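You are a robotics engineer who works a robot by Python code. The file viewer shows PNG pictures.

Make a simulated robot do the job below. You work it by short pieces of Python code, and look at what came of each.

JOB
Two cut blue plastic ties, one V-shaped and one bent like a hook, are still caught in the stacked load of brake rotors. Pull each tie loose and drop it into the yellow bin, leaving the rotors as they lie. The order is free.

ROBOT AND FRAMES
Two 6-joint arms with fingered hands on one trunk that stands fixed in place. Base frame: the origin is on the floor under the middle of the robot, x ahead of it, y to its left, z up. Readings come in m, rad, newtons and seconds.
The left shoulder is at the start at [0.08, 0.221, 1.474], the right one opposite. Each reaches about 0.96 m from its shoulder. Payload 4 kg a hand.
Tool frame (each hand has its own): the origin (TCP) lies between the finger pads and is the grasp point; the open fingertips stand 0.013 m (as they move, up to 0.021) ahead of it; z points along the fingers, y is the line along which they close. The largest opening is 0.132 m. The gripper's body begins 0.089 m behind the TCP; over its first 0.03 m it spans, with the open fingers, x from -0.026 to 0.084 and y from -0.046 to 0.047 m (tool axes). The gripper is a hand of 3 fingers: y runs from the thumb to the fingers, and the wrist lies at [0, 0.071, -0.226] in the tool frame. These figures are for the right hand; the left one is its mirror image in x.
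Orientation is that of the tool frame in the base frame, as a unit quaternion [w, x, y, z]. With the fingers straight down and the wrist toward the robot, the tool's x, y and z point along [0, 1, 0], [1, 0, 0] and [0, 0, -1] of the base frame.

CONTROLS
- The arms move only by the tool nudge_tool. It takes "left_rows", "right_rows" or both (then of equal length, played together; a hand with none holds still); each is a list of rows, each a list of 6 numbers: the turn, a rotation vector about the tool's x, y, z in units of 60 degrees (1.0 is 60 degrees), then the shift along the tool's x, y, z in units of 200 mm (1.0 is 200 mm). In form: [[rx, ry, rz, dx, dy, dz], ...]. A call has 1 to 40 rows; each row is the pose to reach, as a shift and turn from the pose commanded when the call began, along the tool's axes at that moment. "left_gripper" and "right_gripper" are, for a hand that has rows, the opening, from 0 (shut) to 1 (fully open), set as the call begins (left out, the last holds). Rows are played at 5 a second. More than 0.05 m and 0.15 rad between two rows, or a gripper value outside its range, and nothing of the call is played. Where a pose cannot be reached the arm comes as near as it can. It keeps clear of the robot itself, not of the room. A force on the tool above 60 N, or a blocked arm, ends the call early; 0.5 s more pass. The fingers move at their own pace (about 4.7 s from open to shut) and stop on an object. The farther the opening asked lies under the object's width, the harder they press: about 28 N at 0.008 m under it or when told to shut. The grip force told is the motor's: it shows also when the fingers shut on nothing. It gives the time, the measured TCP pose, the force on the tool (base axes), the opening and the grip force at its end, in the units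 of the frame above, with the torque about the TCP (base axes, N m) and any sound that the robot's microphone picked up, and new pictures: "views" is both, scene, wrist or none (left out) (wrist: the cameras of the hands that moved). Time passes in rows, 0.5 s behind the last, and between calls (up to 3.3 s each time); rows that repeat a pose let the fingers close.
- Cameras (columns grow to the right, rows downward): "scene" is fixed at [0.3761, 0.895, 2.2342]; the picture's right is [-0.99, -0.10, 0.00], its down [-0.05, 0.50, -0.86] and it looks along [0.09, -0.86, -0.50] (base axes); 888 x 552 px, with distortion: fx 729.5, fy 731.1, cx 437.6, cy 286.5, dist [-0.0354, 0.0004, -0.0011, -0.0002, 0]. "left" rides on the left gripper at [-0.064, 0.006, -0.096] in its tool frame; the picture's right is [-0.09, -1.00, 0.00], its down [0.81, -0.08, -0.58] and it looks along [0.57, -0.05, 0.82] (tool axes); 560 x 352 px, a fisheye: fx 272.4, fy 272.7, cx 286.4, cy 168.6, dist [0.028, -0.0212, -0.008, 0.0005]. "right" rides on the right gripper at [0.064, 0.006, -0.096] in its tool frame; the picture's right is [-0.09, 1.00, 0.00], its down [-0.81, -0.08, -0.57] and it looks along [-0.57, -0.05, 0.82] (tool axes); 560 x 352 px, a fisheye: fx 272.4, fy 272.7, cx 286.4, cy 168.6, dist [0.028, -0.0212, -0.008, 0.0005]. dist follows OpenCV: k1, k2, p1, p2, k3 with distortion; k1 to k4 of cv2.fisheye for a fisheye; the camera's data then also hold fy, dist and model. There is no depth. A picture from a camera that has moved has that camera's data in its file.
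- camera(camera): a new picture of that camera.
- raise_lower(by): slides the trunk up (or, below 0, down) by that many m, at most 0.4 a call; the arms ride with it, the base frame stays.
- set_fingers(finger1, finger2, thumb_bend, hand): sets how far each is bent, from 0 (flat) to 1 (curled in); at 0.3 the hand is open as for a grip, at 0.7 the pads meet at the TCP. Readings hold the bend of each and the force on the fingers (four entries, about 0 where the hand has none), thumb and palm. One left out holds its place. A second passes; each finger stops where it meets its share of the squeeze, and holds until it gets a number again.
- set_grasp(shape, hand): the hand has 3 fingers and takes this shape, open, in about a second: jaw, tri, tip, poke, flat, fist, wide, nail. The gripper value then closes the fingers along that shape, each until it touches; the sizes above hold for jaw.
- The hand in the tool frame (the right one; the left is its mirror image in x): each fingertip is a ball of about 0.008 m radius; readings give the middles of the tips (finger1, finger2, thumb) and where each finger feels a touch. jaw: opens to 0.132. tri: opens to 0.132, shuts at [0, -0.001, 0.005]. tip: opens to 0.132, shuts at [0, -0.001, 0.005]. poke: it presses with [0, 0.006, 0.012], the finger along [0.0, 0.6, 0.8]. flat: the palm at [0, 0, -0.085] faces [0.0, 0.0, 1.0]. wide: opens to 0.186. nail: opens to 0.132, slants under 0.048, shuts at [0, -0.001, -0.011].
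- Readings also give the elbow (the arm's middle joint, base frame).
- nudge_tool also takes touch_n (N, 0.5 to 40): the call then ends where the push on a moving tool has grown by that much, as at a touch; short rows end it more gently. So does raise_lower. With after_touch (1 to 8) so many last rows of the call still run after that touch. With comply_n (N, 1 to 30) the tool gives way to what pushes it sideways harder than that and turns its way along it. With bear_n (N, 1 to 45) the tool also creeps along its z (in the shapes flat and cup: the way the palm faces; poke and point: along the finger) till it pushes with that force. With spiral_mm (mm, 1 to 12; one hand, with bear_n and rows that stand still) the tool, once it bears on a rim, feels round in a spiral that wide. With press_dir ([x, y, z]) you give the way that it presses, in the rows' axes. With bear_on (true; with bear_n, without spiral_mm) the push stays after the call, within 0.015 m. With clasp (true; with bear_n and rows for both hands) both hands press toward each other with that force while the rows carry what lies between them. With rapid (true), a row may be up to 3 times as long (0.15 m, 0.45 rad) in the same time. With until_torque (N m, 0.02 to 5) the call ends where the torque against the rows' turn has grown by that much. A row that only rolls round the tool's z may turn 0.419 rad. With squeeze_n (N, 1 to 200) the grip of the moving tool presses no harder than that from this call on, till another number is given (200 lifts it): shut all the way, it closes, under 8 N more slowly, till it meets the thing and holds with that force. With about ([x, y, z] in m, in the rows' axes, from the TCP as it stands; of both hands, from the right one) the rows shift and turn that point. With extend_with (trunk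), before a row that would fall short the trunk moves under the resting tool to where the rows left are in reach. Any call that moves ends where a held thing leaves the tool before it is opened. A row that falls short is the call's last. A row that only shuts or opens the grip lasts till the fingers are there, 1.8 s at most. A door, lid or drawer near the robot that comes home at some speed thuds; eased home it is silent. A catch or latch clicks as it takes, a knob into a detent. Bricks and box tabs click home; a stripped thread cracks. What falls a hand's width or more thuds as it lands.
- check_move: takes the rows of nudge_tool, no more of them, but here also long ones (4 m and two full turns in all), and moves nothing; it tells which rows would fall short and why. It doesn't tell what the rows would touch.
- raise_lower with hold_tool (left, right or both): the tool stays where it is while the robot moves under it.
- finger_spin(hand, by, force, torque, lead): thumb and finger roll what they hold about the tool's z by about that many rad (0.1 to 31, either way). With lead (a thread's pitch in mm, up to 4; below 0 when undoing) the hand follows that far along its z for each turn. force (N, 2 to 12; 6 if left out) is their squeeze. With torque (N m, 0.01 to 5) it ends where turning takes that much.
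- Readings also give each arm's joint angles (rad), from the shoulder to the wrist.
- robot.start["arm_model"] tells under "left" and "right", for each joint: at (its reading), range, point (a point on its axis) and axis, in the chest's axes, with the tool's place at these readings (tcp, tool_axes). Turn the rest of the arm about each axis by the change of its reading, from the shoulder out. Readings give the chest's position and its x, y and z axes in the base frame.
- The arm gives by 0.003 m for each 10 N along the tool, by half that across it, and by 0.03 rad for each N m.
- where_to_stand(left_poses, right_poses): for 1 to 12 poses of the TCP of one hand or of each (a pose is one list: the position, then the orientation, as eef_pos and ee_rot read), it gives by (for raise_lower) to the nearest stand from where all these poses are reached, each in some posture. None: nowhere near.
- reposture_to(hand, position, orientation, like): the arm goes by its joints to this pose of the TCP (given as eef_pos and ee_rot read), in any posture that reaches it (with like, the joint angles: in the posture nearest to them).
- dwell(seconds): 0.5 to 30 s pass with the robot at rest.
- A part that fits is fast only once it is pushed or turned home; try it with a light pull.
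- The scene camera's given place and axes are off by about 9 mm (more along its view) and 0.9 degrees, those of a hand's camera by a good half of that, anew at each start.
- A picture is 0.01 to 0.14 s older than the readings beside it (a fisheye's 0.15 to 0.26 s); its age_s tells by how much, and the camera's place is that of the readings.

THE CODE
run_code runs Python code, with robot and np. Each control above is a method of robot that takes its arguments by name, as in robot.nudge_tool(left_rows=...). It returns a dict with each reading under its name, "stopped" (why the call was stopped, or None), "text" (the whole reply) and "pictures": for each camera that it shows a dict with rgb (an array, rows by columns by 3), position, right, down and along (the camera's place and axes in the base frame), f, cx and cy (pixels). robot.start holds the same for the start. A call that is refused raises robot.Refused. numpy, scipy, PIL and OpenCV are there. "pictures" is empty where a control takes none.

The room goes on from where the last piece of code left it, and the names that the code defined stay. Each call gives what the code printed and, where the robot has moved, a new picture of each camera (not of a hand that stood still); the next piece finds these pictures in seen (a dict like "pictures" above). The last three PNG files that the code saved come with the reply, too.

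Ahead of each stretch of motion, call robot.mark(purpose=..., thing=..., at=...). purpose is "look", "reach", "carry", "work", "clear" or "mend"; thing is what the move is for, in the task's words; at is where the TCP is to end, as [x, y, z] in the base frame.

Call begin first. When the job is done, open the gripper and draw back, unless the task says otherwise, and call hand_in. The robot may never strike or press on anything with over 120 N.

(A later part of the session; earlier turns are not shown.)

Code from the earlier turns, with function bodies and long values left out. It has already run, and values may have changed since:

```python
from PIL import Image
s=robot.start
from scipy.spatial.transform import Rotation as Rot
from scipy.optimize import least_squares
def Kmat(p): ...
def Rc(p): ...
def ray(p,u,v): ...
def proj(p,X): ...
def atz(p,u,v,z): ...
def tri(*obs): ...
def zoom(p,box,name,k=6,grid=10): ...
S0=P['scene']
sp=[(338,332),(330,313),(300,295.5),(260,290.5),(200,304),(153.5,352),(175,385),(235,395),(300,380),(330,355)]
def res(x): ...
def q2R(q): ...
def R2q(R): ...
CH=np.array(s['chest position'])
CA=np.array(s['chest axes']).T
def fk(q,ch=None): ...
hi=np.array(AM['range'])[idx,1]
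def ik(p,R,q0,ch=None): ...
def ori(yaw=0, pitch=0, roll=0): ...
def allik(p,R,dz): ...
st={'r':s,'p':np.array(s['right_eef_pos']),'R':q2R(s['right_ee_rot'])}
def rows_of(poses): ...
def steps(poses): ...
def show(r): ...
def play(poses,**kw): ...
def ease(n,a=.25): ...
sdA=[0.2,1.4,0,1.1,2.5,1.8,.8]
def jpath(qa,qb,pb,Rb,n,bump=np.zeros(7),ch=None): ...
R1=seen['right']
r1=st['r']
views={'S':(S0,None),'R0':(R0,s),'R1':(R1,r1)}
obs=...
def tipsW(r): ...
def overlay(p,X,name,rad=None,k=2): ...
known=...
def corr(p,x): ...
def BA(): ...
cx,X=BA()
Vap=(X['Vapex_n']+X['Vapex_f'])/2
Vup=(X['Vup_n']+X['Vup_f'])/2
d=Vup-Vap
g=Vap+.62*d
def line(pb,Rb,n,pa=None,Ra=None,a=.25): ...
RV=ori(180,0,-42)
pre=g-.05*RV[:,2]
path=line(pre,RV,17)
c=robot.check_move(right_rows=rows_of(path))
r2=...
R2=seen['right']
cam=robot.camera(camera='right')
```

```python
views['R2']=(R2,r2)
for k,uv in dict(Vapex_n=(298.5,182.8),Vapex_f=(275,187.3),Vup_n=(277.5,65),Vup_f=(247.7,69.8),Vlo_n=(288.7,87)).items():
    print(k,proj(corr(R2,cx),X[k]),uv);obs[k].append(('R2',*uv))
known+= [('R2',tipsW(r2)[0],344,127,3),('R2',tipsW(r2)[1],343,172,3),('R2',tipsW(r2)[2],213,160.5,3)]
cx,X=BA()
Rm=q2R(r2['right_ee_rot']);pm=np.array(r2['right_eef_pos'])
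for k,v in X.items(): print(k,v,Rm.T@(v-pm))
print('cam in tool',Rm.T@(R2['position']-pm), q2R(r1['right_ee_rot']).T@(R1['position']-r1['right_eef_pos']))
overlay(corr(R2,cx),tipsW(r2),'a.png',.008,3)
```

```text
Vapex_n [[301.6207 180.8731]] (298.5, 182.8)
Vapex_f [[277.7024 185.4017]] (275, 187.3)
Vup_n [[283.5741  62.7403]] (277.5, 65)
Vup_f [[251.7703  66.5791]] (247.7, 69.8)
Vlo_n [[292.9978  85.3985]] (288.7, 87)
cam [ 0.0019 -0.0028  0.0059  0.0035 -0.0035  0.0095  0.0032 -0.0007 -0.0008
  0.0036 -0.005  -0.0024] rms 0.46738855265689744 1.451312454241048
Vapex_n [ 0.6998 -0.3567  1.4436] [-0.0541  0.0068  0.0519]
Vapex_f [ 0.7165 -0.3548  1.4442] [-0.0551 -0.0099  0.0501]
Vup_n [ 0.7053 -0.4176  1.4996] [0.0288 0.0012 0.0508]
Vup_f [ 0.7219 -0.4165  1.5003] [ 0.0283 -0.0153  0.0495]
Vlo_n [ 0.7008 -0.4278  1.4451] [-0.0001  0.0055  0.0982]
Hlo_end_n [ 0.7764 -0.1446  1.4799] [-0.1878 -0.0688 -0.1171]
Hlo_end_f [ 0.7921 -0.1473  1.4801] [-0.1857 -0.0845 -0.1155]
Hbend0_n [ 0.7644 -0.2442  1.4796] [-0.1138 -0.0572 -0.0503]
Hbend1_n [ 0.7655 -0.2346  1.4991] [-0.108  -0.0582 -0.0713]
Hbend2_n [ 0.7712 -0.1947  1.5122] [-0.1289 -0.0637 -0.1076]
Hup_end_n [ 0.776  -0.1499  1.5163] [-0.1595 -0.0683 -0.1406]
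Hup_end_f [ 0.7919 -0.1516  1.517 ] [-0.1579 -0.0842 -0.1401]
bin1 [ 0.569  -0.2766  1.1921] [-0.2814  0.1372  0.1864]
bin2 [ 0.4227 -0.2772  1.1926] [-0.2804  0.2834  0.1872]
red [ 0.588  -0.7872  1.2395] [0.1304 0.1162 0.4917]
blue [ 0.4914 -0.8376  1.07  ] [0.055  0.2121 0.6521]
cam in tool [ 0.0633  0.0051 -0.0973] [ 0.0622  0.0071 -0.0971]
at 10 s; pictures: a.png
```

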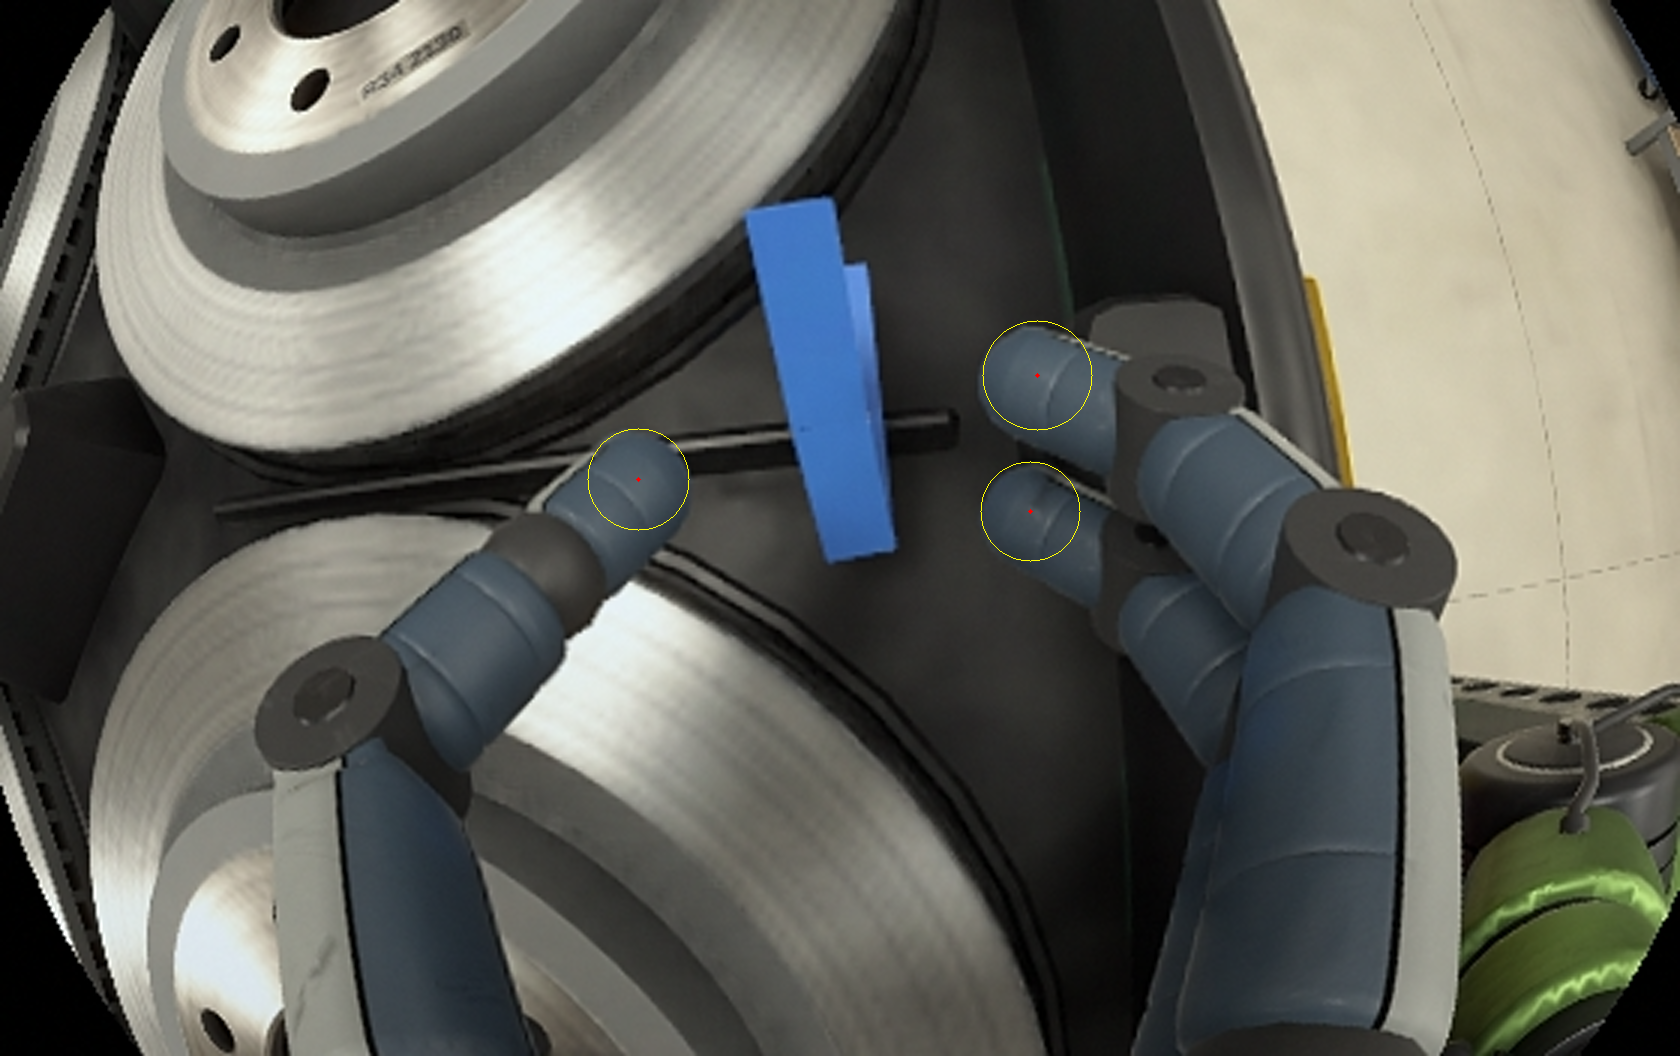

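```python
Vap=(X['Vapex_n']+X['Vapex_f'])/2;Vup=(X['Vup_n']+X['Vup_f'])/2
RV=Rot.from_euler('z',4.5,degrees=True).as_matrix()@ori(180,0,-42.3)
gV=Vap+.6*(Vup-Vap)-.0033*RV[:,2]+.001*RV[:,1]
for k in list(X)[:5]: print(k,RV.T@(X[k]-gV))
st['p'],st['R']=pm,Rm
path=line(gV,RV,7)
c=robot.check_move(right_rows=rows_of(path));print(c['text'])
if 'every row is in reach' in c['text']:
    robot.mark(purpose='reach',thing='V-shaped blue tie',at=gV.tolist())
    r3=play(path)
```

```text
Vapex_n [-0.05    0.0077  0.0037]
Vapex_f [-0.05   -0.009   0.0029]
Vup_n [0.033  0.0071 0.0035]
Vup_f [ 0.0336 -0.0095  0.0031]
Vlo_n [0.0036 0.0123 0.0503]
every row is in reach
right fingertips at the last pose, as now bent (base frame): [[0.684, -0.404, 1.485], [0.682, -0.386, 1.469], [0.743, -0.39, 1.478]]
stopped: None
  t 12.2
  right_eef_pos [0.7135, -0.3895, 1.4806]
  right_ee_rot [0.245, 0.685, -0.632, 0.266]
  right_ft_force [5.0, 3.0, 1.0]
  right_finger_gap 0.0425
  right_grip_force 0.0
  right_finger forces [0.0, 5.4, 0.0, 0.0, 0.0, 0.0]
  right_fingertips [[0.0119, 0.0293, 0.0054], [-0.0122, 0.0253, 0.0038], [0.0002, -0.0312, 0.005]]
  right_joint angles [0.044, 1.161, 0.0, 1.525, 2.684, 1.768, -0.719]
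  right_elbow [0.4405, -0.2381, 1.3627]
  chest position [0.0074, 0.002, 1.4741]
  left_ft_force [0.4, -0.1, -0.2]
  right_touch [None, [-0.0101, 0.0501, -0.0101], None]
  right joints allow a turn about the tool's z of [2.094, -0.349]
  err [0.0033 0.0009 0.0006] [-0.0019 -0.0007  0.0021]
at 12 s; pictures: scene, right
```

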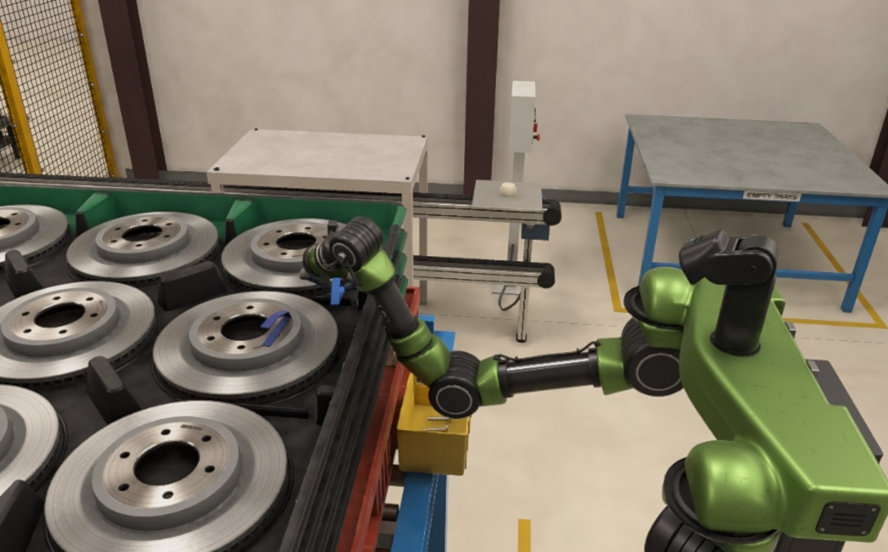

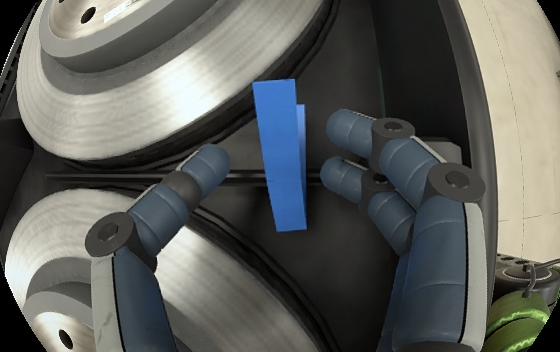

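```python
R3=seen['right']
zoom(R3,(225,65,345,245),'a.png',6)
for k in list(X)[:5]: print(k,proj(corr(R3,cx),X[k]))
```

```text
Vapex_n [[307.2852 228.4513]]
Vapex_f [[277.1498 231.5448]]
Vup_n [[295.3592  79.0893]]
Vup_f [[252.157   82.1083]]
Vlo_n [[305.5889 104.0482]]
at 12 s; pictures: a.png
```

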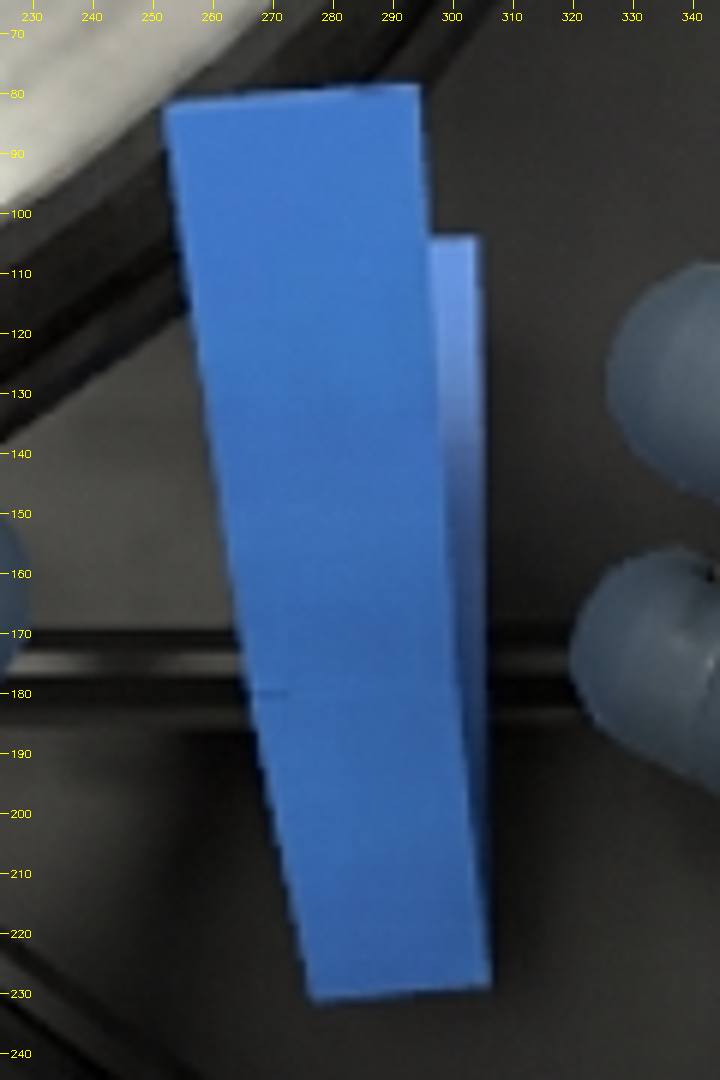

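```python
robot.mark(purpose='reach',thing='V-shaped blue tie',at=gV.tolist())
r4=play([(st['p'],st['R'])]*3,right_gripper=0,squeeze_n=20)
```

```text
stopped: stopped in row 3 (right hand): the held thing left the tool; the commanded pose is now the measured one
  t 14.4
  right_eef_pos [0.7112, -0.3903, 1.4808]
  right_ee_rot [0.245, 0.686, -0.63, 0.268]
  right_ft_force [-0.5, 0.4, -0.3]
  right_finger_gap 0.0033
  right_grip_force 0.0
  right_finger forces [0.1, 0.1, 0.0, 0.0, 0.1, 0.0]
  right_fingertips [[0.0115, 0.0062, 0.0039], [-0.0114, 0.0048, 0.0039], [0.0001, -0.0073, 0.0017]]
  right_joint angles [0.045, 1.159, 0.0, 1.529, 2.688, 1.766, -0.723]
  right_elbow [0.4369, -0.2365, 1.3584]
  chest position [0.0048, 0.0013, 1.4731]
  left_ft_force [-0.4, -0.2, -0.7]
  left_mean force [0.05, -0.14, -0.03]
  right_mean force [0.86, 0.57, 0.3]
  right joints allow a turn about the tool's z of [2.269, -0.349]
  stopped in row 3 (right hand) the held thing left the tool; the commanded pose is now the measured one
  err [0.001  0.0001 0.0008] [-0.005  -0.002   0.0071]
at 14 s; pictures: scene, right
```

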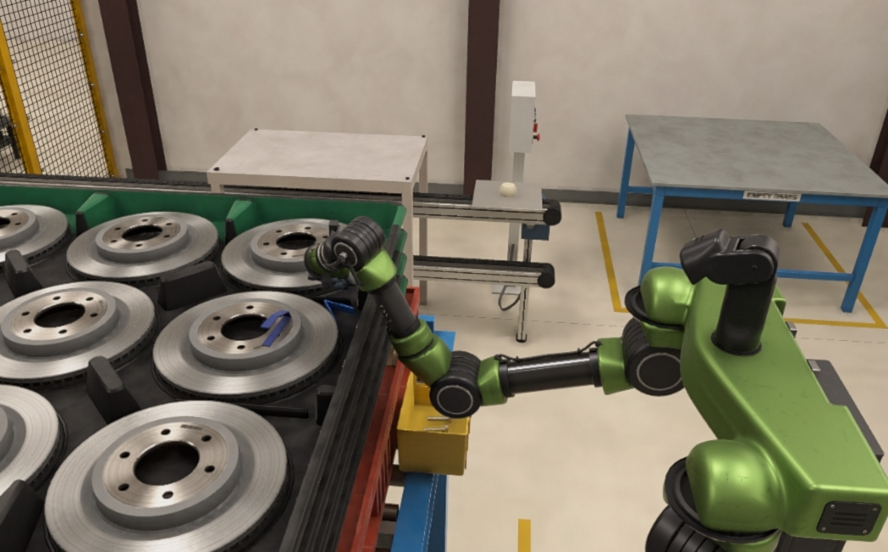

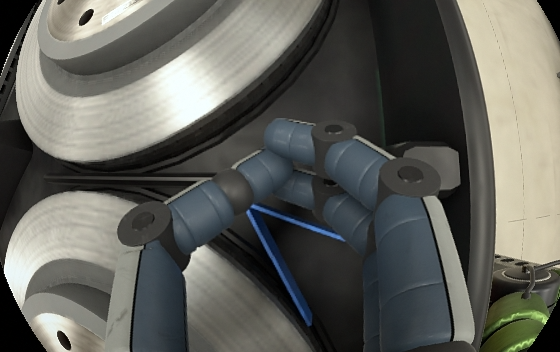

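```python
print(r4['text'])
R4=robot.camera(camera='right')['pictures']['right'];S4=robot.camera(camera='scene')['pictures']['scene']
zoom(R4,(220,170,400,345),'a.png',6)
zoom(S4,(300,270,390,345),'b.png',12)
zoom(R4,(0,0,560,352),'c.png',3,20)
```

```text
t: 14.4
left_eef_pos: [0.5324, 0.6862, 1.0427]
left_ee_rot: [-0.003, 0.686, 0.685, 0.246]
left_ft_force: [-0.4, -0.2, -0.7]
left_mean force: [0.05, -0.14, -0.03]
left_wrist_torque: [0.01, 0.04, 0.03]
left_finger_gap: 0.1318
left_grip_force: 0.0
left_shape: jaw
left_bend: [0.3, 0.3, 0.3]
left_finger forces: [0.1, 0.0, 0.0, 0.1, 0.1, 0.0]
left_fingertips: [[-0.0118, 0.0737, 0.0052], [0.0123, 0.074, 0.0055], [0.0002, -0.0749, 0.0035]]
left_joint angles: [0.716, 0.614, 0.0, 1.295, -0.51, -1.934, -0.77]
left_elbow: [0.2646, 0.3847, 1.1886]
right_eef_pos: [0.7112, -0.3903, 1.4808]
right_ee_rot: [0.245, 0.686, -0.63, 0.268]
right_ft_force: [-0.5, 0.4, -0.3]
right_mean force: [0.86, 0.57, 0.3]
right_wrist_torque: [0.03, 0.01, 0.0]
right_finger_gap: 0.0033
right_grip_force: 0.0
right_shape: jaw
right_bend: [0.71, 0.72, 0.69]
right_finger forces: [0.1, 0.1, 0.0, 0.0, 0.1, 0.0]
right_fingertips: [[0.0115, 0.0062, 0.0039], [-0.0114, 0.0048, 0.0039], [0.0001, -0.0073, 0.0017]]
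right_joint angles: [0.045, 1.159, 0.0, 1.529, 2.688, 1.766, -0.723]
right_elbow: [0.4369, -0.2365, 1.3584]
right joints allow a turn about the tool's z of: [2.269, -0.349]
trunk travel left (down, up): [-0.726, 0.114]
chest position: [0.0048, 0.0013, 1.4731]
chest axes: [[1.0, 0.0, -0.0034], [0.0, 1.0, -0.0009], [0.0034, 0.0009, 1.0]]
stopped in row 3 (right hand): the held thing left the tool; the commanded pose is now the measured one
at 14 s; pictures: a.png, b.png, c.png
```

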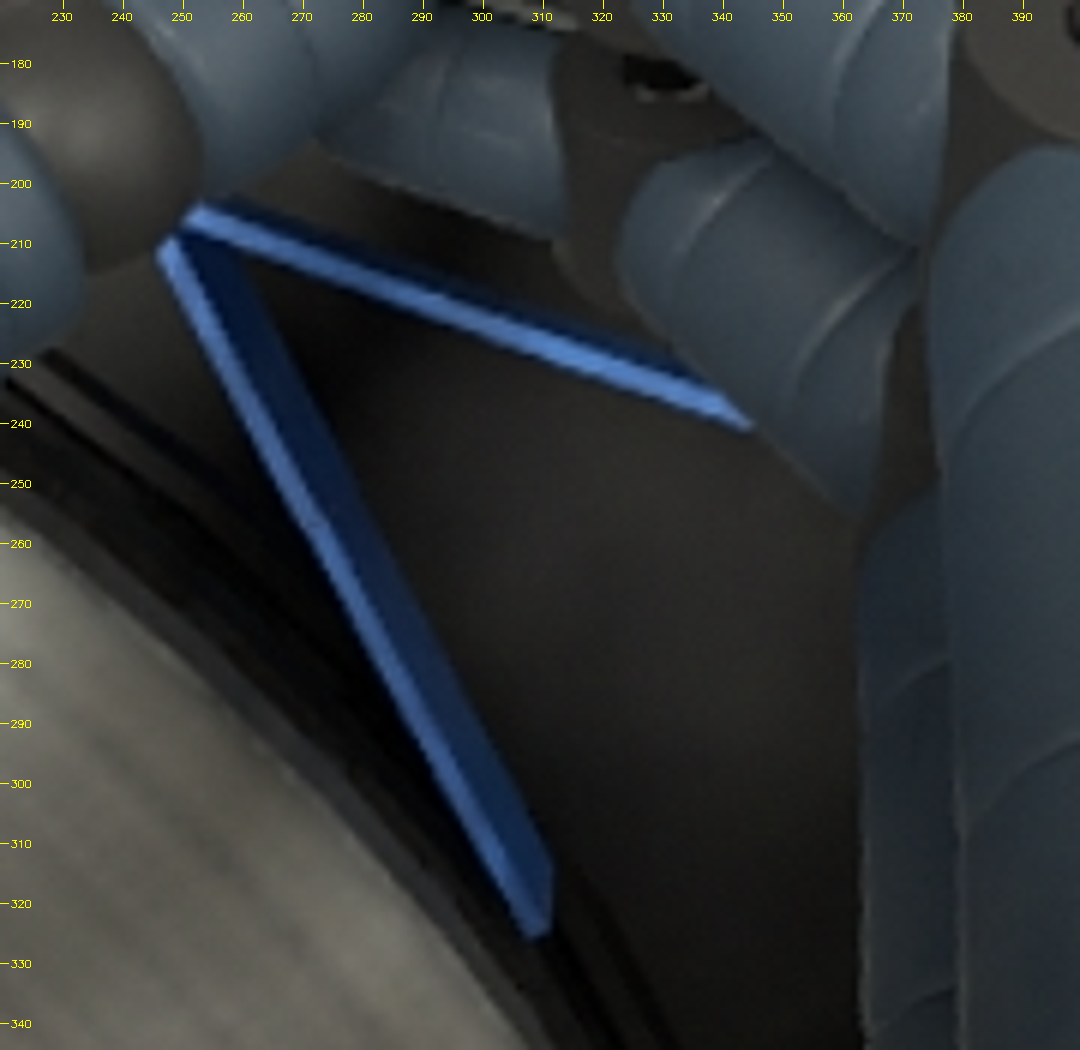

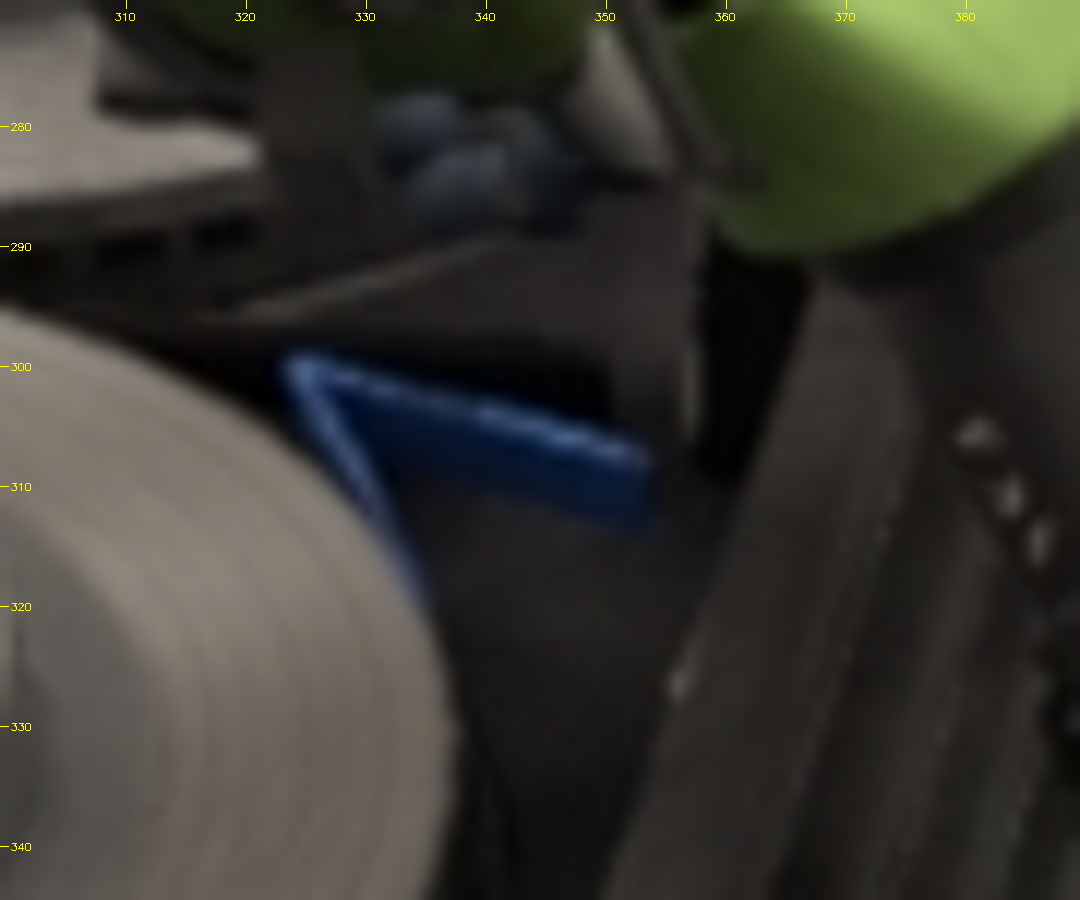

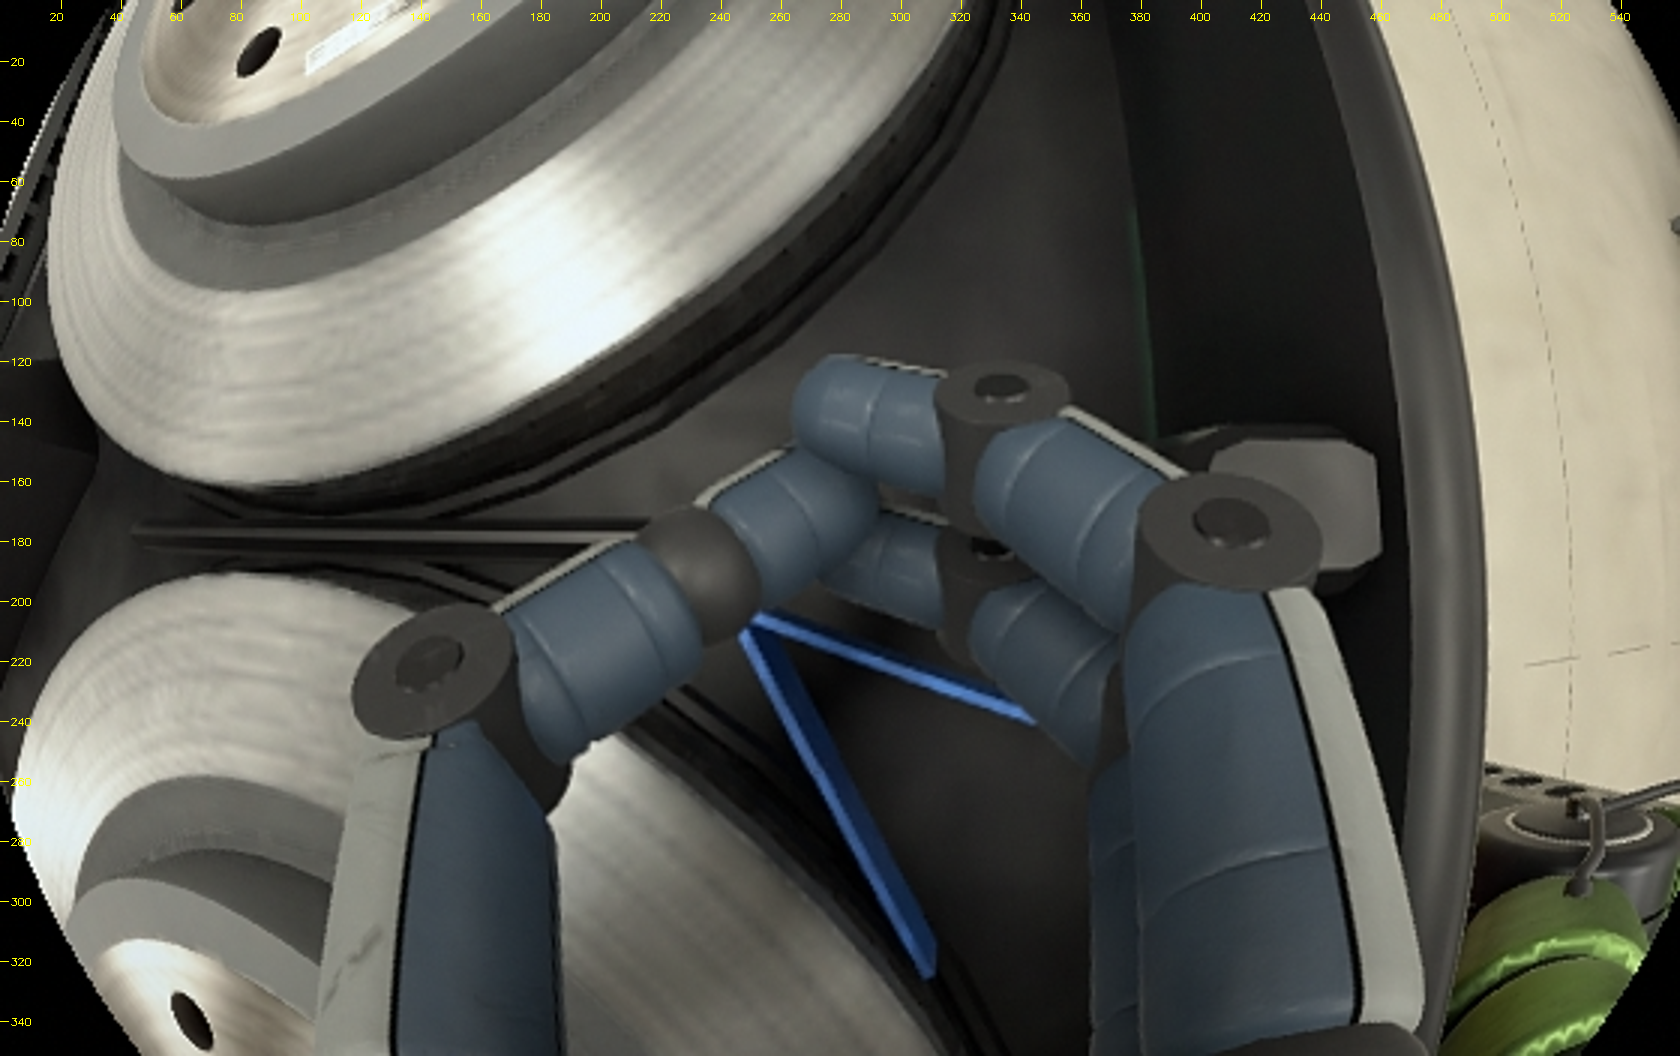

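```python
views['R3']=(R3,r3);views['R4']=(R4,r4)
for k,uv in dict(Vapex_n=(306.5,229),Vapex_f=(276.3,231.7),Vup_n=(294.5,78.5),Vup_f=(251.7,81.3),Vlo_n=(304.5,103.7)).items(): obs[k].append(('R3',*uv))
cx,X=BA()
C={k:corr(v[0],cx) for k,v in views.items()}
ap,e=tri((C['S'],324.3,300),(C['R4'],250,208.5));print('apex top',ap,e)
zt=ap[2]
print('short leg',[atz(C['R4'],*q,zt) for q in [(252,206),(300,223),(340,238)]],'end',atz(C['S'],353.5,307.7,zt))
print('long leg',[atz(C['R4'],*q,zt) for q in [(247.5,211),(309,325.5)]])
print('rib end',tri((C['R1'],307.5,15),(C['R2'],319,142),(C['S'],350.5,301)))
for z in (1.425,1.433,1.44): print('rib',z,atz(C['R4'],200,179,z),atz(C['R1'],311,90,z),atz(C['R2'],240,150,z))
print('post',tri((C['R4'],455,148),(C['R2'],405,101)),tri((C['R4'],408,147),(C['R2'],367,103)))
for z in (1.48,1.49,1.5):print('post top',z,[atz(C['R4'],*q,z) for q in[(403,158),(410,146),(449,146),(458,153),(460,183),(450,189)]],atz(C['R1'],284.5,13,z))
print('wall foot',[atz(C['R4'],*q,zt-.017) for q in[(371,20),(384,140)]],[atz(C['R2'],*q,zt-.017) for q in[(347,50),(357,100)]])
for z in (1.48,1.49,1.5):print('rim',z,[atz(C['R4'],*q,z) for q in[(470,180),(495,180)]],[atz(C['R2'],*q,z) for q in[(412,100),(432,100)]])
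rp={'R4':[(80,190),(130,195),(220,257),(260,293),(300,338),(40,200)],'R2':[(125,171),(60,188),(33,230),(240,215),(300,275),(330,330)],'R1':[(318,150),(340,90),(400,48),(470,39),(540,62)]}
def res(x): return [np.linalg.norm(atz(C[c],*q,x[2])[:2]-x[:2])-x[3] for c in rp for q in rp[c]]+[.3*(np.linalg.norm(atz(C['S'],*q,x[2])[:2]-x[:2])-x[3]) for q in sp]
rr=least_squares(res,[.85,-.2,1.45,.17]);print('rotor',rr.x,rr.fun);rot=rr.x
def intool(c,u,v,x):
    r=views[c][1];R=q2R(r['right_ee_rot']);o,d=ray(C[c],u,v);o=R.T@(o-r['right_eef_pos']);d=R.T@d;return o+d*(x-o[0])/d[0]
print('closed',intool('R4',333.5,128.5,.0215),intool('R4',410.5,174,.0225),intool('R4',233,191,0),intool('R4',143,219.5,.011))
print('43',intool('R2',393,126,.0215),intool('R2',457,179,.0225),intool('R2',181,191,0),intool('R2',108,231,.011))
print('132',intool('R0',460.5,129,.0215),intool('R0',483,187,.0225),intool('R0',97,238,.011))
```

```text
cam [ 0.0018 -0.0032  0.0055  0.0039 -0.0036  0.0095  0.0035 -0.0005 -0.0007
  0.0031 -0.0041 -0.0022] rms 0.4675243979576032 1.5160541288494471
apex top [ 0.7312 -0.3679  1.4441] [0.0012, 0.0012]
short leg [array([ 0.7288, -0.3696,  1.4441]), array([ 0.7019, -0.3607,  1.4441]), array([ 0.6797, -0.3524,  1.4441])] end [ 0.6665 -0.3459  1.4441]
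long leg [array([ 0.7313, -0.3667,  1.4441]), array([ 0.6955, -0.2999,  1.4441])]
rib end (array([ 0.6814, -0.3862,  1.4339]), [0.001, 0.0006, 0.0005])
rib 1.425 [ 0.768  -0.3859  1.425 ] [ 0.7748 -0.3888  1.425 ] [ 0.744  -0.3872  1.425 ]
rib 1.433 [ 0.7648 -0.3852  1.433 ] [ 0.7694 -0.3866  1.433 ] [ 0.7422 -0.3856  1.433 ]
rib 1.44 [ 0.7621 -0.3846  1.44  ] [ 0.7647 -0.3845  1.44  ] [ 0.7407 -0.3842  1.44  ]
post (array([ 0.6343, -0.3947,  1.4904]), [0.0006, 0.0006]) (array([ 0.6582, -0.3939,  1.4924]), [0.0004, 0.0004])
post top 1.48 [array([ 0.6561, -0.3912,  1.48  ]), array([ 0.6524, -0.3967,  1.48  ]), array([ 0.6316, -0.3973,  1.48  ]), array([ 0.6267, -0.3941,  1.48  ]), array([ 0.6266, -0.38  ,  1.48  ]), array([ 0.6324, -0.3773,  1.48  ])] [ 0.6642 -0.3916  1.48  ]
post top 1.49 [array([ 0.66  , -0.3895,  1.49  ]), array([ 0.6566, -0.3946,  1.49  ]), array([ 0.6376, -0.3951,  1.49  ]), array([ 0.6331, -0.3922,  1.49  ]), array([ 0.633 , -0.3793,  1.49  ]), array([ 0.6384, -0.3768,  1.49  ])] [ 0.661  -0.3879  1.49  ]
post top 1.5 [array([ 0.6639, -0.3878,  1.5   ]), array([ 0.6608, -0.3924,  1.5   ]), array([ 0.6436, -0.3929,  1.5   ]), array([ 0.6396, -0.3902,  1.5   ]), array([ 0.6395, -0.3785,  1.5   ]), array([ 0.6443, -0.3763,  1.5   ])] [ 0.6579 -0.3841  1.5   ]
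wall foot [array([ 0.6485, -0.5062,  1.4271]), array([ 0.6482, -0.4118,  1.4271])] [array([ 0.6484, -0.4672,  1.4271]), array([ 0.6471, -0.42  ,  1.4271])]
rim 1.48 [array([ 0.6204, -0.3813,  1.48  ]), array([ 0.6038, -0.3812,  1.48  ])] [array([ 0.6242, -0.3994,  1.48  ]), array([ 0.6096, -0.3992,  1.48  ])]
rim 1.49 [array([ 0.6274, -0.3805,  1.49  ]), array([ 0.6122, -0.3804,  1.49  ])] [array([ 0.629 , -0.3958,  1.49  ]), array([ 0.6154, -0.3956,  1.49  ])]
rim 1.5 [array([ 0.6344, -0.3797,  1.5   ]), array([ 0.6207, -0.3795,  1.5   ])] [array([ 0.6339, -0.3923,  1.5   ]), array([ 0.6212, -0.3921,  1.5   ])]
rotor [ 0.846  -0.2016  1.4535  0.1738] [-0.0013  0.0028 -0.0008 -0.0007 -0.0002 -0.0025 -0.0003  0.0041  0.0012
 -0.0018 -0.0037 -0.0056 -0.0009  0.0025  0.0034  0.0013  0.0039  0.0006
  0.0005  0.0004  0.0002 -0.0022 -0.0033 -0.0017 -0.0009  0.0014  0.0008]
closed [ 0.0215  0.021  -0.0176] [ 0.0225  0.0364 -0.0463] [ 0.     -0.0167 -0.0196] [ 0.011  -0.0398 -0.0444]
43 [ 0.0215  0.0419 -0.017 ] [ 0.0225  0.049  -0.0493] [ 0.     -0.0399 -0.0167] [ 0.011  -0.053  -0.0491]
132 [ 0.0215  0.0696 -0.0165] [ 0.0225  0.0569 -0.0501] [ 0.011  -0.0587 -0.0491]
at 14 s; pictures: none, as the robot has not moved
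```

```python
hi_save=hi.copy();hi[4]=2.6
for dz in (0,.06,.11):
  for pitch in (0,8,16):
    for roll in (0,-6,-12):
      print(dz,pitch,roll,[(yaw,round(ik(np.array([.686,-.352,1.44]),ori(yaw,pitch,roll),sdA,CH+[0,0,dz])[0][5],3)) for yaw in (70,80,90,95,100,105,110)])
hi[:]=hi_save
```

```text
0 0 0 [(70, np.float64(2.308)), (80, np.float64(2.24)), (90, np.float64(2.18)), (95, np.float64(2.153)), (100, np.float64(2.128)), (105, np.float64(2.105)), (110, np.float64(2.085))]
0 0 -6 [(70, np.float64(2.259)), (80, np.float64(2.189)), (90, np.float64(2.127)), (95, np.float64(2.099)), (100, np.float64(2.074)), (105, np.float64(2.052)), (110, np.float64(2.032))]
0 0 -12 [(70, np.float64(2.207)), (80, np.float64(2.133)), (90, np.float64(2.069)), (95, np.float64(2.041)), (100, np.float64(2.015)), (105, np.float64(1.993)), (110, np.float64(1.973))]
0 8 0 [(70, np.float64(2.301)), (80, np.float64(2.229)), (90, np.float64(2.163)), (95, np.float64(2.133)), (100, np.float64(2.105)), (105, np.float64(2.079)), (110, np.float64(2.055))]
0 8 -6 [(70, np.float64(2.244)), (80, np.float64(2.17)), (90, np.float64(2.103)), (95, np.float64(2.073)), (100, np.float64(2.045)), (105, np.float64(2.02)), (110, np.float64(1.997))]
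0 8 -12 [(70, np.float64(2.183)), (80, np.float64(2.106)), (90, np.float64(2.038)), (95, np.float64(2.008)), (100, np.float64(1.98)), (105, np.float64(1.956)), (110, np.float64(1.934))]
0 16 0 [(70, np.float64(2.286)), (80, np.float64(2.207)), (90, np.float64(2.136)), (95, np.float64(2.102)), (100, np.float64(2.071)), (105, np.float64(2.042)), (110, np.float64(2.014))]
0 16 -6 [(70, np.float64(2.222)), (80, np.float64(2.143)), (90, np.float64(2.071)), (95, np.float64(2.038)), (100, np.float64(2.007)), (105, np.float64(1.979)), (110, np.float64(1.953))]
0 16 -12 [(70, np.float64(2.154)), (80, np.float64(2.073)), (90, np.float64(2.001)), (95, np.float64(1.968)), (100, np.float64(1.938)), (105, np.float64(1.91)), (110, np.float64(1.886))]
0.06 0 0 [(70, np.float64(2.287)), (80, np.float64(2.216)), (90, np.float64(2.151)), (95, np.float64(2.122)), (100, np.float64(2.094)), (105, np.float64(2.069)), (110, np.float64(2.046))]
0.06 0 -6 [(70, np.float64(2.24)), (80, np.float64(2.166)), (90, np.float64(2.1)), (95, np.float64(2.07)), (100, np.float64(2.042)), (105, np.float64(2.017)), (110, np.float64(1.995))]
0.06 0 -12 [(70, np.float64(2.191)), (80, np.float64(2.113)), (90, np.float64(2.045)), (95, np.float64(2.014)), (100, np.float64(1.986)), (105, np.float64(1.96)), (110, np.float64(1.938))]
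0.06 8 0 [(70, np.float64(2.274)), (80, np.float64(2.197)), (90, np.float64(2.127)), (95, np.float64(2.094)), (100, np.float64(2.064)), (105, np.float64(2.035)), (110, np.float64(2.008))]
0.06 8 -6 [(70, np.float64(2.22)), (80, np.float64(2.141)), (90, np.float64(2.07)), (95, np.float64(2.037)), (100, np.float64(2.006)), (105, np.float64(1.978)), (110, np.float64(1.953))]
0.06 8 -12 [(70, np.float64(2.162)), (80, np.float64(2.081)), (90, np.float64(2.008)), (95, np.float64(1.975)), (100, np.float64(1.944)), (105, np.float64(1.916)), (110, np.float64(1.891))]
0.06 16 0 [(70, np.float64(2.251)), (80, np.float64(2.169)), (90, np.float64(2.092)), (95, np.float64(2.056)), (100, np.float64(2.022)), (105, np.float64(1.989)), (110, np.float64(1.959))]
0.06 16 -6 [(70, np.float64(2.191)), (80, np.float64(2.107)), (90, np.float64(2.03)), (95, np.float64(1.994)), (100, np.float64(1.96)), (105, np.float64(1.929)), (110, np.float64(1.9))]
0.06 16 -12 [(70, np.float64(2.127)), (80, np.float64(2.041)), (90, np.float64(1.963)), (95, np.float64(1.927)), (100, np.float64(1.894)), (105, np.float64(1.863)), (110, np.float64(1.835))]
0.11 0 0 [(70, np.float64(2.258)), (80, np.float64(2.184)), (90, np.float64(2.115)), (95, np.float64(2.084)), (100, np.float64(2.054)), (105, np.float64(2.026)), (110, np.float64(2.0))]
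0.11 0 -6 [(70, np.float64(2.215)), (80, np.float64(2.138)), (90, np.float64(2.067)), (95, np.float64(2.035)), (100, np.float64(2.005)), (105, np.float64(1.977)), (110, np.float64(1.952))]
0.11 0 -12 [(70, np.float64(2.169)), (80, np.float64(2.088)), (90, np.float64(2.015)), (95, np.float64(1.982)), (100, np.float64(1.952)), (105, np.float64(1.923)), (110, np.float64(1.898))]
0.11 8 0 [(70, np.float64(2.24)), (80, np.float64(2.16)), (90, np.float64(2.085)), (95, np.float64(2.05)), (100, np.float64(2.017)), (105, np.float64(1.986)), (110, np.float64(1.956))]
0.11 8 -6 [(70, np.float64(2.189)), (80, np.float64(2.107)), (90, np.float64(2.031)), (95, np.float64(1.996)), (100, np.float64(1.963)), (105, np.float64(1.932)), (110, np.float64(1.903))]
0.11 8 -12 [(70, np.float64(2.136)), (80, np.float64(2.051)), (90, np.float64(1.973)), (95, np.float64(1.938)), (100, np.float64(1.904)), (105, np.float64(1.873)), (110, np.float64(1.845))]
0.11 16 0 [(70, np.float64(2.211)), (80, np.float64(2.125)), (90, np.float64(2.044)), (95, np.float64(2.005)), (100, np.float64(1.968)), (105, np.float64(1.933)), (110, np.float64(1.899))]
0.11 16 -6 [(70, np.float64(2.155)), (80, np.float64(2.067)), (90, np.float64(1.985)), (95, np.float64(1.947)), (100, np.float64(1.91)), (105, np.float64(1.875)), (110, np.float64(1.843))]
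0.11 16 -12 [(70, np.float64(2.095)), (80, np.float64(2.006)), (90, np.float64(1.923)), (95, np.float64(1.884)), (100, np.float64(1.847)), (105, np.float64(1.813)), (110, np.float64(1.781))]
at 14 s; pictures: none, as the robot has not moved
```

```python
L1=robot.camera(camera='left')['pictures']['left']
Image.fromarray(L1['rgb'][::-1,::-1]).resize((1680,1056),Image.BICUBIC).save('a.png')
for z in (1.0,1.03,1.06):
    print(z,'rail edges',atz(L1,148,5,z),atz(L1,195,165,z),atz(L1,520,5,z),atz(L1,380,228,z),'plate',atz(L1,200,175,z),atz(L1,365,230,z),'post',atz(L1,243,225,z+.008),atz(L1,312,250,z+.008))
print(ray(L1,230,350))
ML=s['arm_model']['left'];print(CH+np.array(ML['point'])@CA.T)
for r in (r1,r2,r3,r4):
    q,e=ik(np.array(r['right_eef_pos']),q2R(r['right_ee_rot']),r['right_joint angles'],np.array(r['chest position']));print(np.array(r['right_joint angles'])-q)
def ori2(yaw,a=0,b=0): return ori(yaw)@Rot.from_euler('y',-a,degrees=True).as_matrix()@Rot.from_euler('x',b,degrees=True).as_matrix()
print(ori2(90,10,5))
hi[4]=2.6
for dz in (0,.11):
  for a in (0,6,12,18):
    for b in (0,4,8):
      print(dz,a,b,round(12*np.sin(np.radians(a))+22*np.sin(np.radians(b)),1),[(yaw,float(round(ik(np.array([.688,-.355,1.44]),ori2(yaw,a,b),sdA,CH+[0,0,dz])[0][5],3))) for yaw in (95,100,105,110,115,120,138)])
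hi[:]=hi_save
```

```text
1.0 rail edges [0.6344 0.6427 1.    ] [0.6404 0.8017 1.    ] [0.4598 0.6054 1.    ] [0.4613 0.7973 1.    ] plate [0.6391 0.8183 1.    ] [0.4714 0.8097 1.    ] post [0.5943 0.8868 1.008 ] [0.5098 0.883  1.008 ]
1.03 rail edges [0.5997 0.6289 1.03  ] [0.6041 0.7438 1.03  ] [0.4736 0.602  1.03  ] [0.4747 0.7407 1.03  ] plate [0.6032 0.7559 1.03  ] [0.4819 0.7496 1.03  ] post [0.5689 0.7988 1.038 ] [0.5097 0.7962 1.038 ]
1.06 rail edges [0.5651 0.6152 1.06  ] [0.5678 0.686  1.06  ] [0.4874 0.5986 1.06  ] [0.488  0.6841 1.06  ] plate [0.5672 0.6934 1.06  ] [0.4925 0.6896 1.06  ] post [0.5435 0.7109 1.068 ] [0.5096 0.7094 1.068 ]
(array([0.5095, 0.5931, 1.1082]), array([0.131 , 0.9849, 0.1132]))
[[0.0804 0.2217 1.5775]
 [0.0804 0.2217 1.4739]
 [0.1295 0.2643 1.3821]
 [0.2672 0.3839 1.1896]
 [0.3548 0.4599 1.1899]
 [0.5204 0.6038 1.2669]
 [0.4961 0.625  1.2047]]
[ 0.0023 -0.0013  0.      0.0129 -0.0028  0.0048 -0.0096]
[ 0.0016 -0.001   0.      0.0122 -0.      0.0057 -0.004 ]
[ 0.001   0.0007  0.      0.014  -0.0009  0.0103 -0.0065]
[ 0.0019 -0.0018  0.      0.0161  0.001   0.0096 -0.0055]
[[-0.9848  0.0151  0.173 ]
 [ 0.      0.9962 -0.0872]
 [-0.1736 -0.0858 -0.9811]]
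0 0 0 0.0 [(95, 2.146), (100, 2.121), (105, 2.098), (110, 2.077), (115, 2.059), (120, 2.043), (138, 2.001)]
0 0 4 1.5 [(95, 2.11), (100, 2.085), (105, 2.062), (110, 2.041), (115, 2.023), (120, 2.007), (138, 1.968)]
0 0 8 3.1 [(95, 2.072), (100, 2.046), (105, 2.022), (110, 2.001), (115, 1.982), (120, 1.967), (138, 1.931)]
0 6 0 1.3 [(95, 2.137), (100, 2.114), (105, 2.094), (110, 2.075), (115, 2.059), (120, 2.044), (138, 2.004)]
0 6 4 2.8 [(95, 2.1), (100, 2.077), (105, 2.057), (110, 2.038), (115, 2.022), (120, 2.008), (138, 1.972)]
0 6 8 4.3 [(95, 2.061), (100, 2.037), (105, 2.016), (110, 1.998), (115, 1.982), (120, 1.968), (138, 1.935)]
0 12 0 2.5 [(95, 2.122), (100, 2.102), (105, 2.084), (110, 2.068), (115, 2.053), (120, 2.039), (138, 2.0)]
0 12 4 4.0 [(95, 2.085), (100, 2.065), (105, 2.047), (110, 2.031), (115, 2.017), (120, 2.004), (138, 1.968)]
0 12 8 5.6 [(95, 2.046), (100, 2.025), (105, 2.007), (110, 1.991), (115, 1.977), (120, 1.965), (138, 1.933)]
0 18 0 3.7 [(95, 2.102), (100, 2.085), (105, 2.068), (110, 2.054), (115, 2.04), (120, 2.027), (138, 1.993)]
0 18 4 5.2 [(95, 2.065), (100, 2.048), (105, 2.032), (110, 2.018), (115, 2.005), (120, 1.993), (138, 1.959)]
0 18 8 6.8 [(95, 2.026), (100, 2.008), (105, 1.992), (110, 1.979), (115, 1.966), (120, 1.956), (138, 1.923)]
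0.11 0 0 0.0 [(95, 2.077), (100, 2.047), (105, 2.019), (110, 1.993), (115, 1.97), (120, 1.949), (138, 1.89)]
0.11 0 4 1.5 [(95, 2.044), (100, 2.013), (105, 1.984), (110, 1.957), (115, 1.933), (120, 1.911), (138, 1.851)]
0.11 0 8 3.1 [(95, 2.009), (100, 1.976), (105, 1.946), (110, 1.918), (115, 1.892), (120, 1.869), (138, 1.809)]
0.11 6 0 1.3 [(95, 2.057), (100, 2.029), (105, 2.004), (110, 1.98), (115, 1.958), (120, 1.938), (138, 1.884)]
0.11 6 4 2.8 [(95, 2.024), (100, 1.995), (105, 1.968), (110, 1.943), (115, 1.921), (120, 1.901), (138, 1.846)]
0.11 6 8 4.3 [(95, 1.989), (100, 1.958), (105, 1.93), (110, 1.904), (115, 1.88), (120, 1.86), (138, 1.804)]
0.11 12 0 2.5 [(95, 2.032), (100, 2.006), (105, 1.982), (110, 1.959), (115, 1.939), (120, 1.921), (138, 1.873)]
0.11 12 4 4.0 [(95, 1.999), (100, 1.972), (105, 1.947), (110, 1.924), (115, 1.903), (120, 1.884), (138, 1.833)]
0.11 12 8 5.6 [(95, 1.964), (100, 1.935), (105, 1.909), (110, 1.885), (115, 1.863), (120, 1.843), (138, 1.791)]
0.11 18 0 3.7 [(95, 1.999), (100, 1.975), (105, 1.952), (110, 1.931), (115, 1.912), (120, 1.895), (138, 1.857)]
0.11 18 4 5.2 [(95, 1.967), (100, 1.942), (105, 1.918), (110, 1.897), (115, 1.877), (120, 1.859), (138, 1.816)]
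0.11 18 8 6.8 [(95, 1.934), (100, 1.906), (105, 1.881), (110, 1.859), (115, 1.838), (120, 1.82), (138, 1.772)]
at 14 s; pictures: a.png
```

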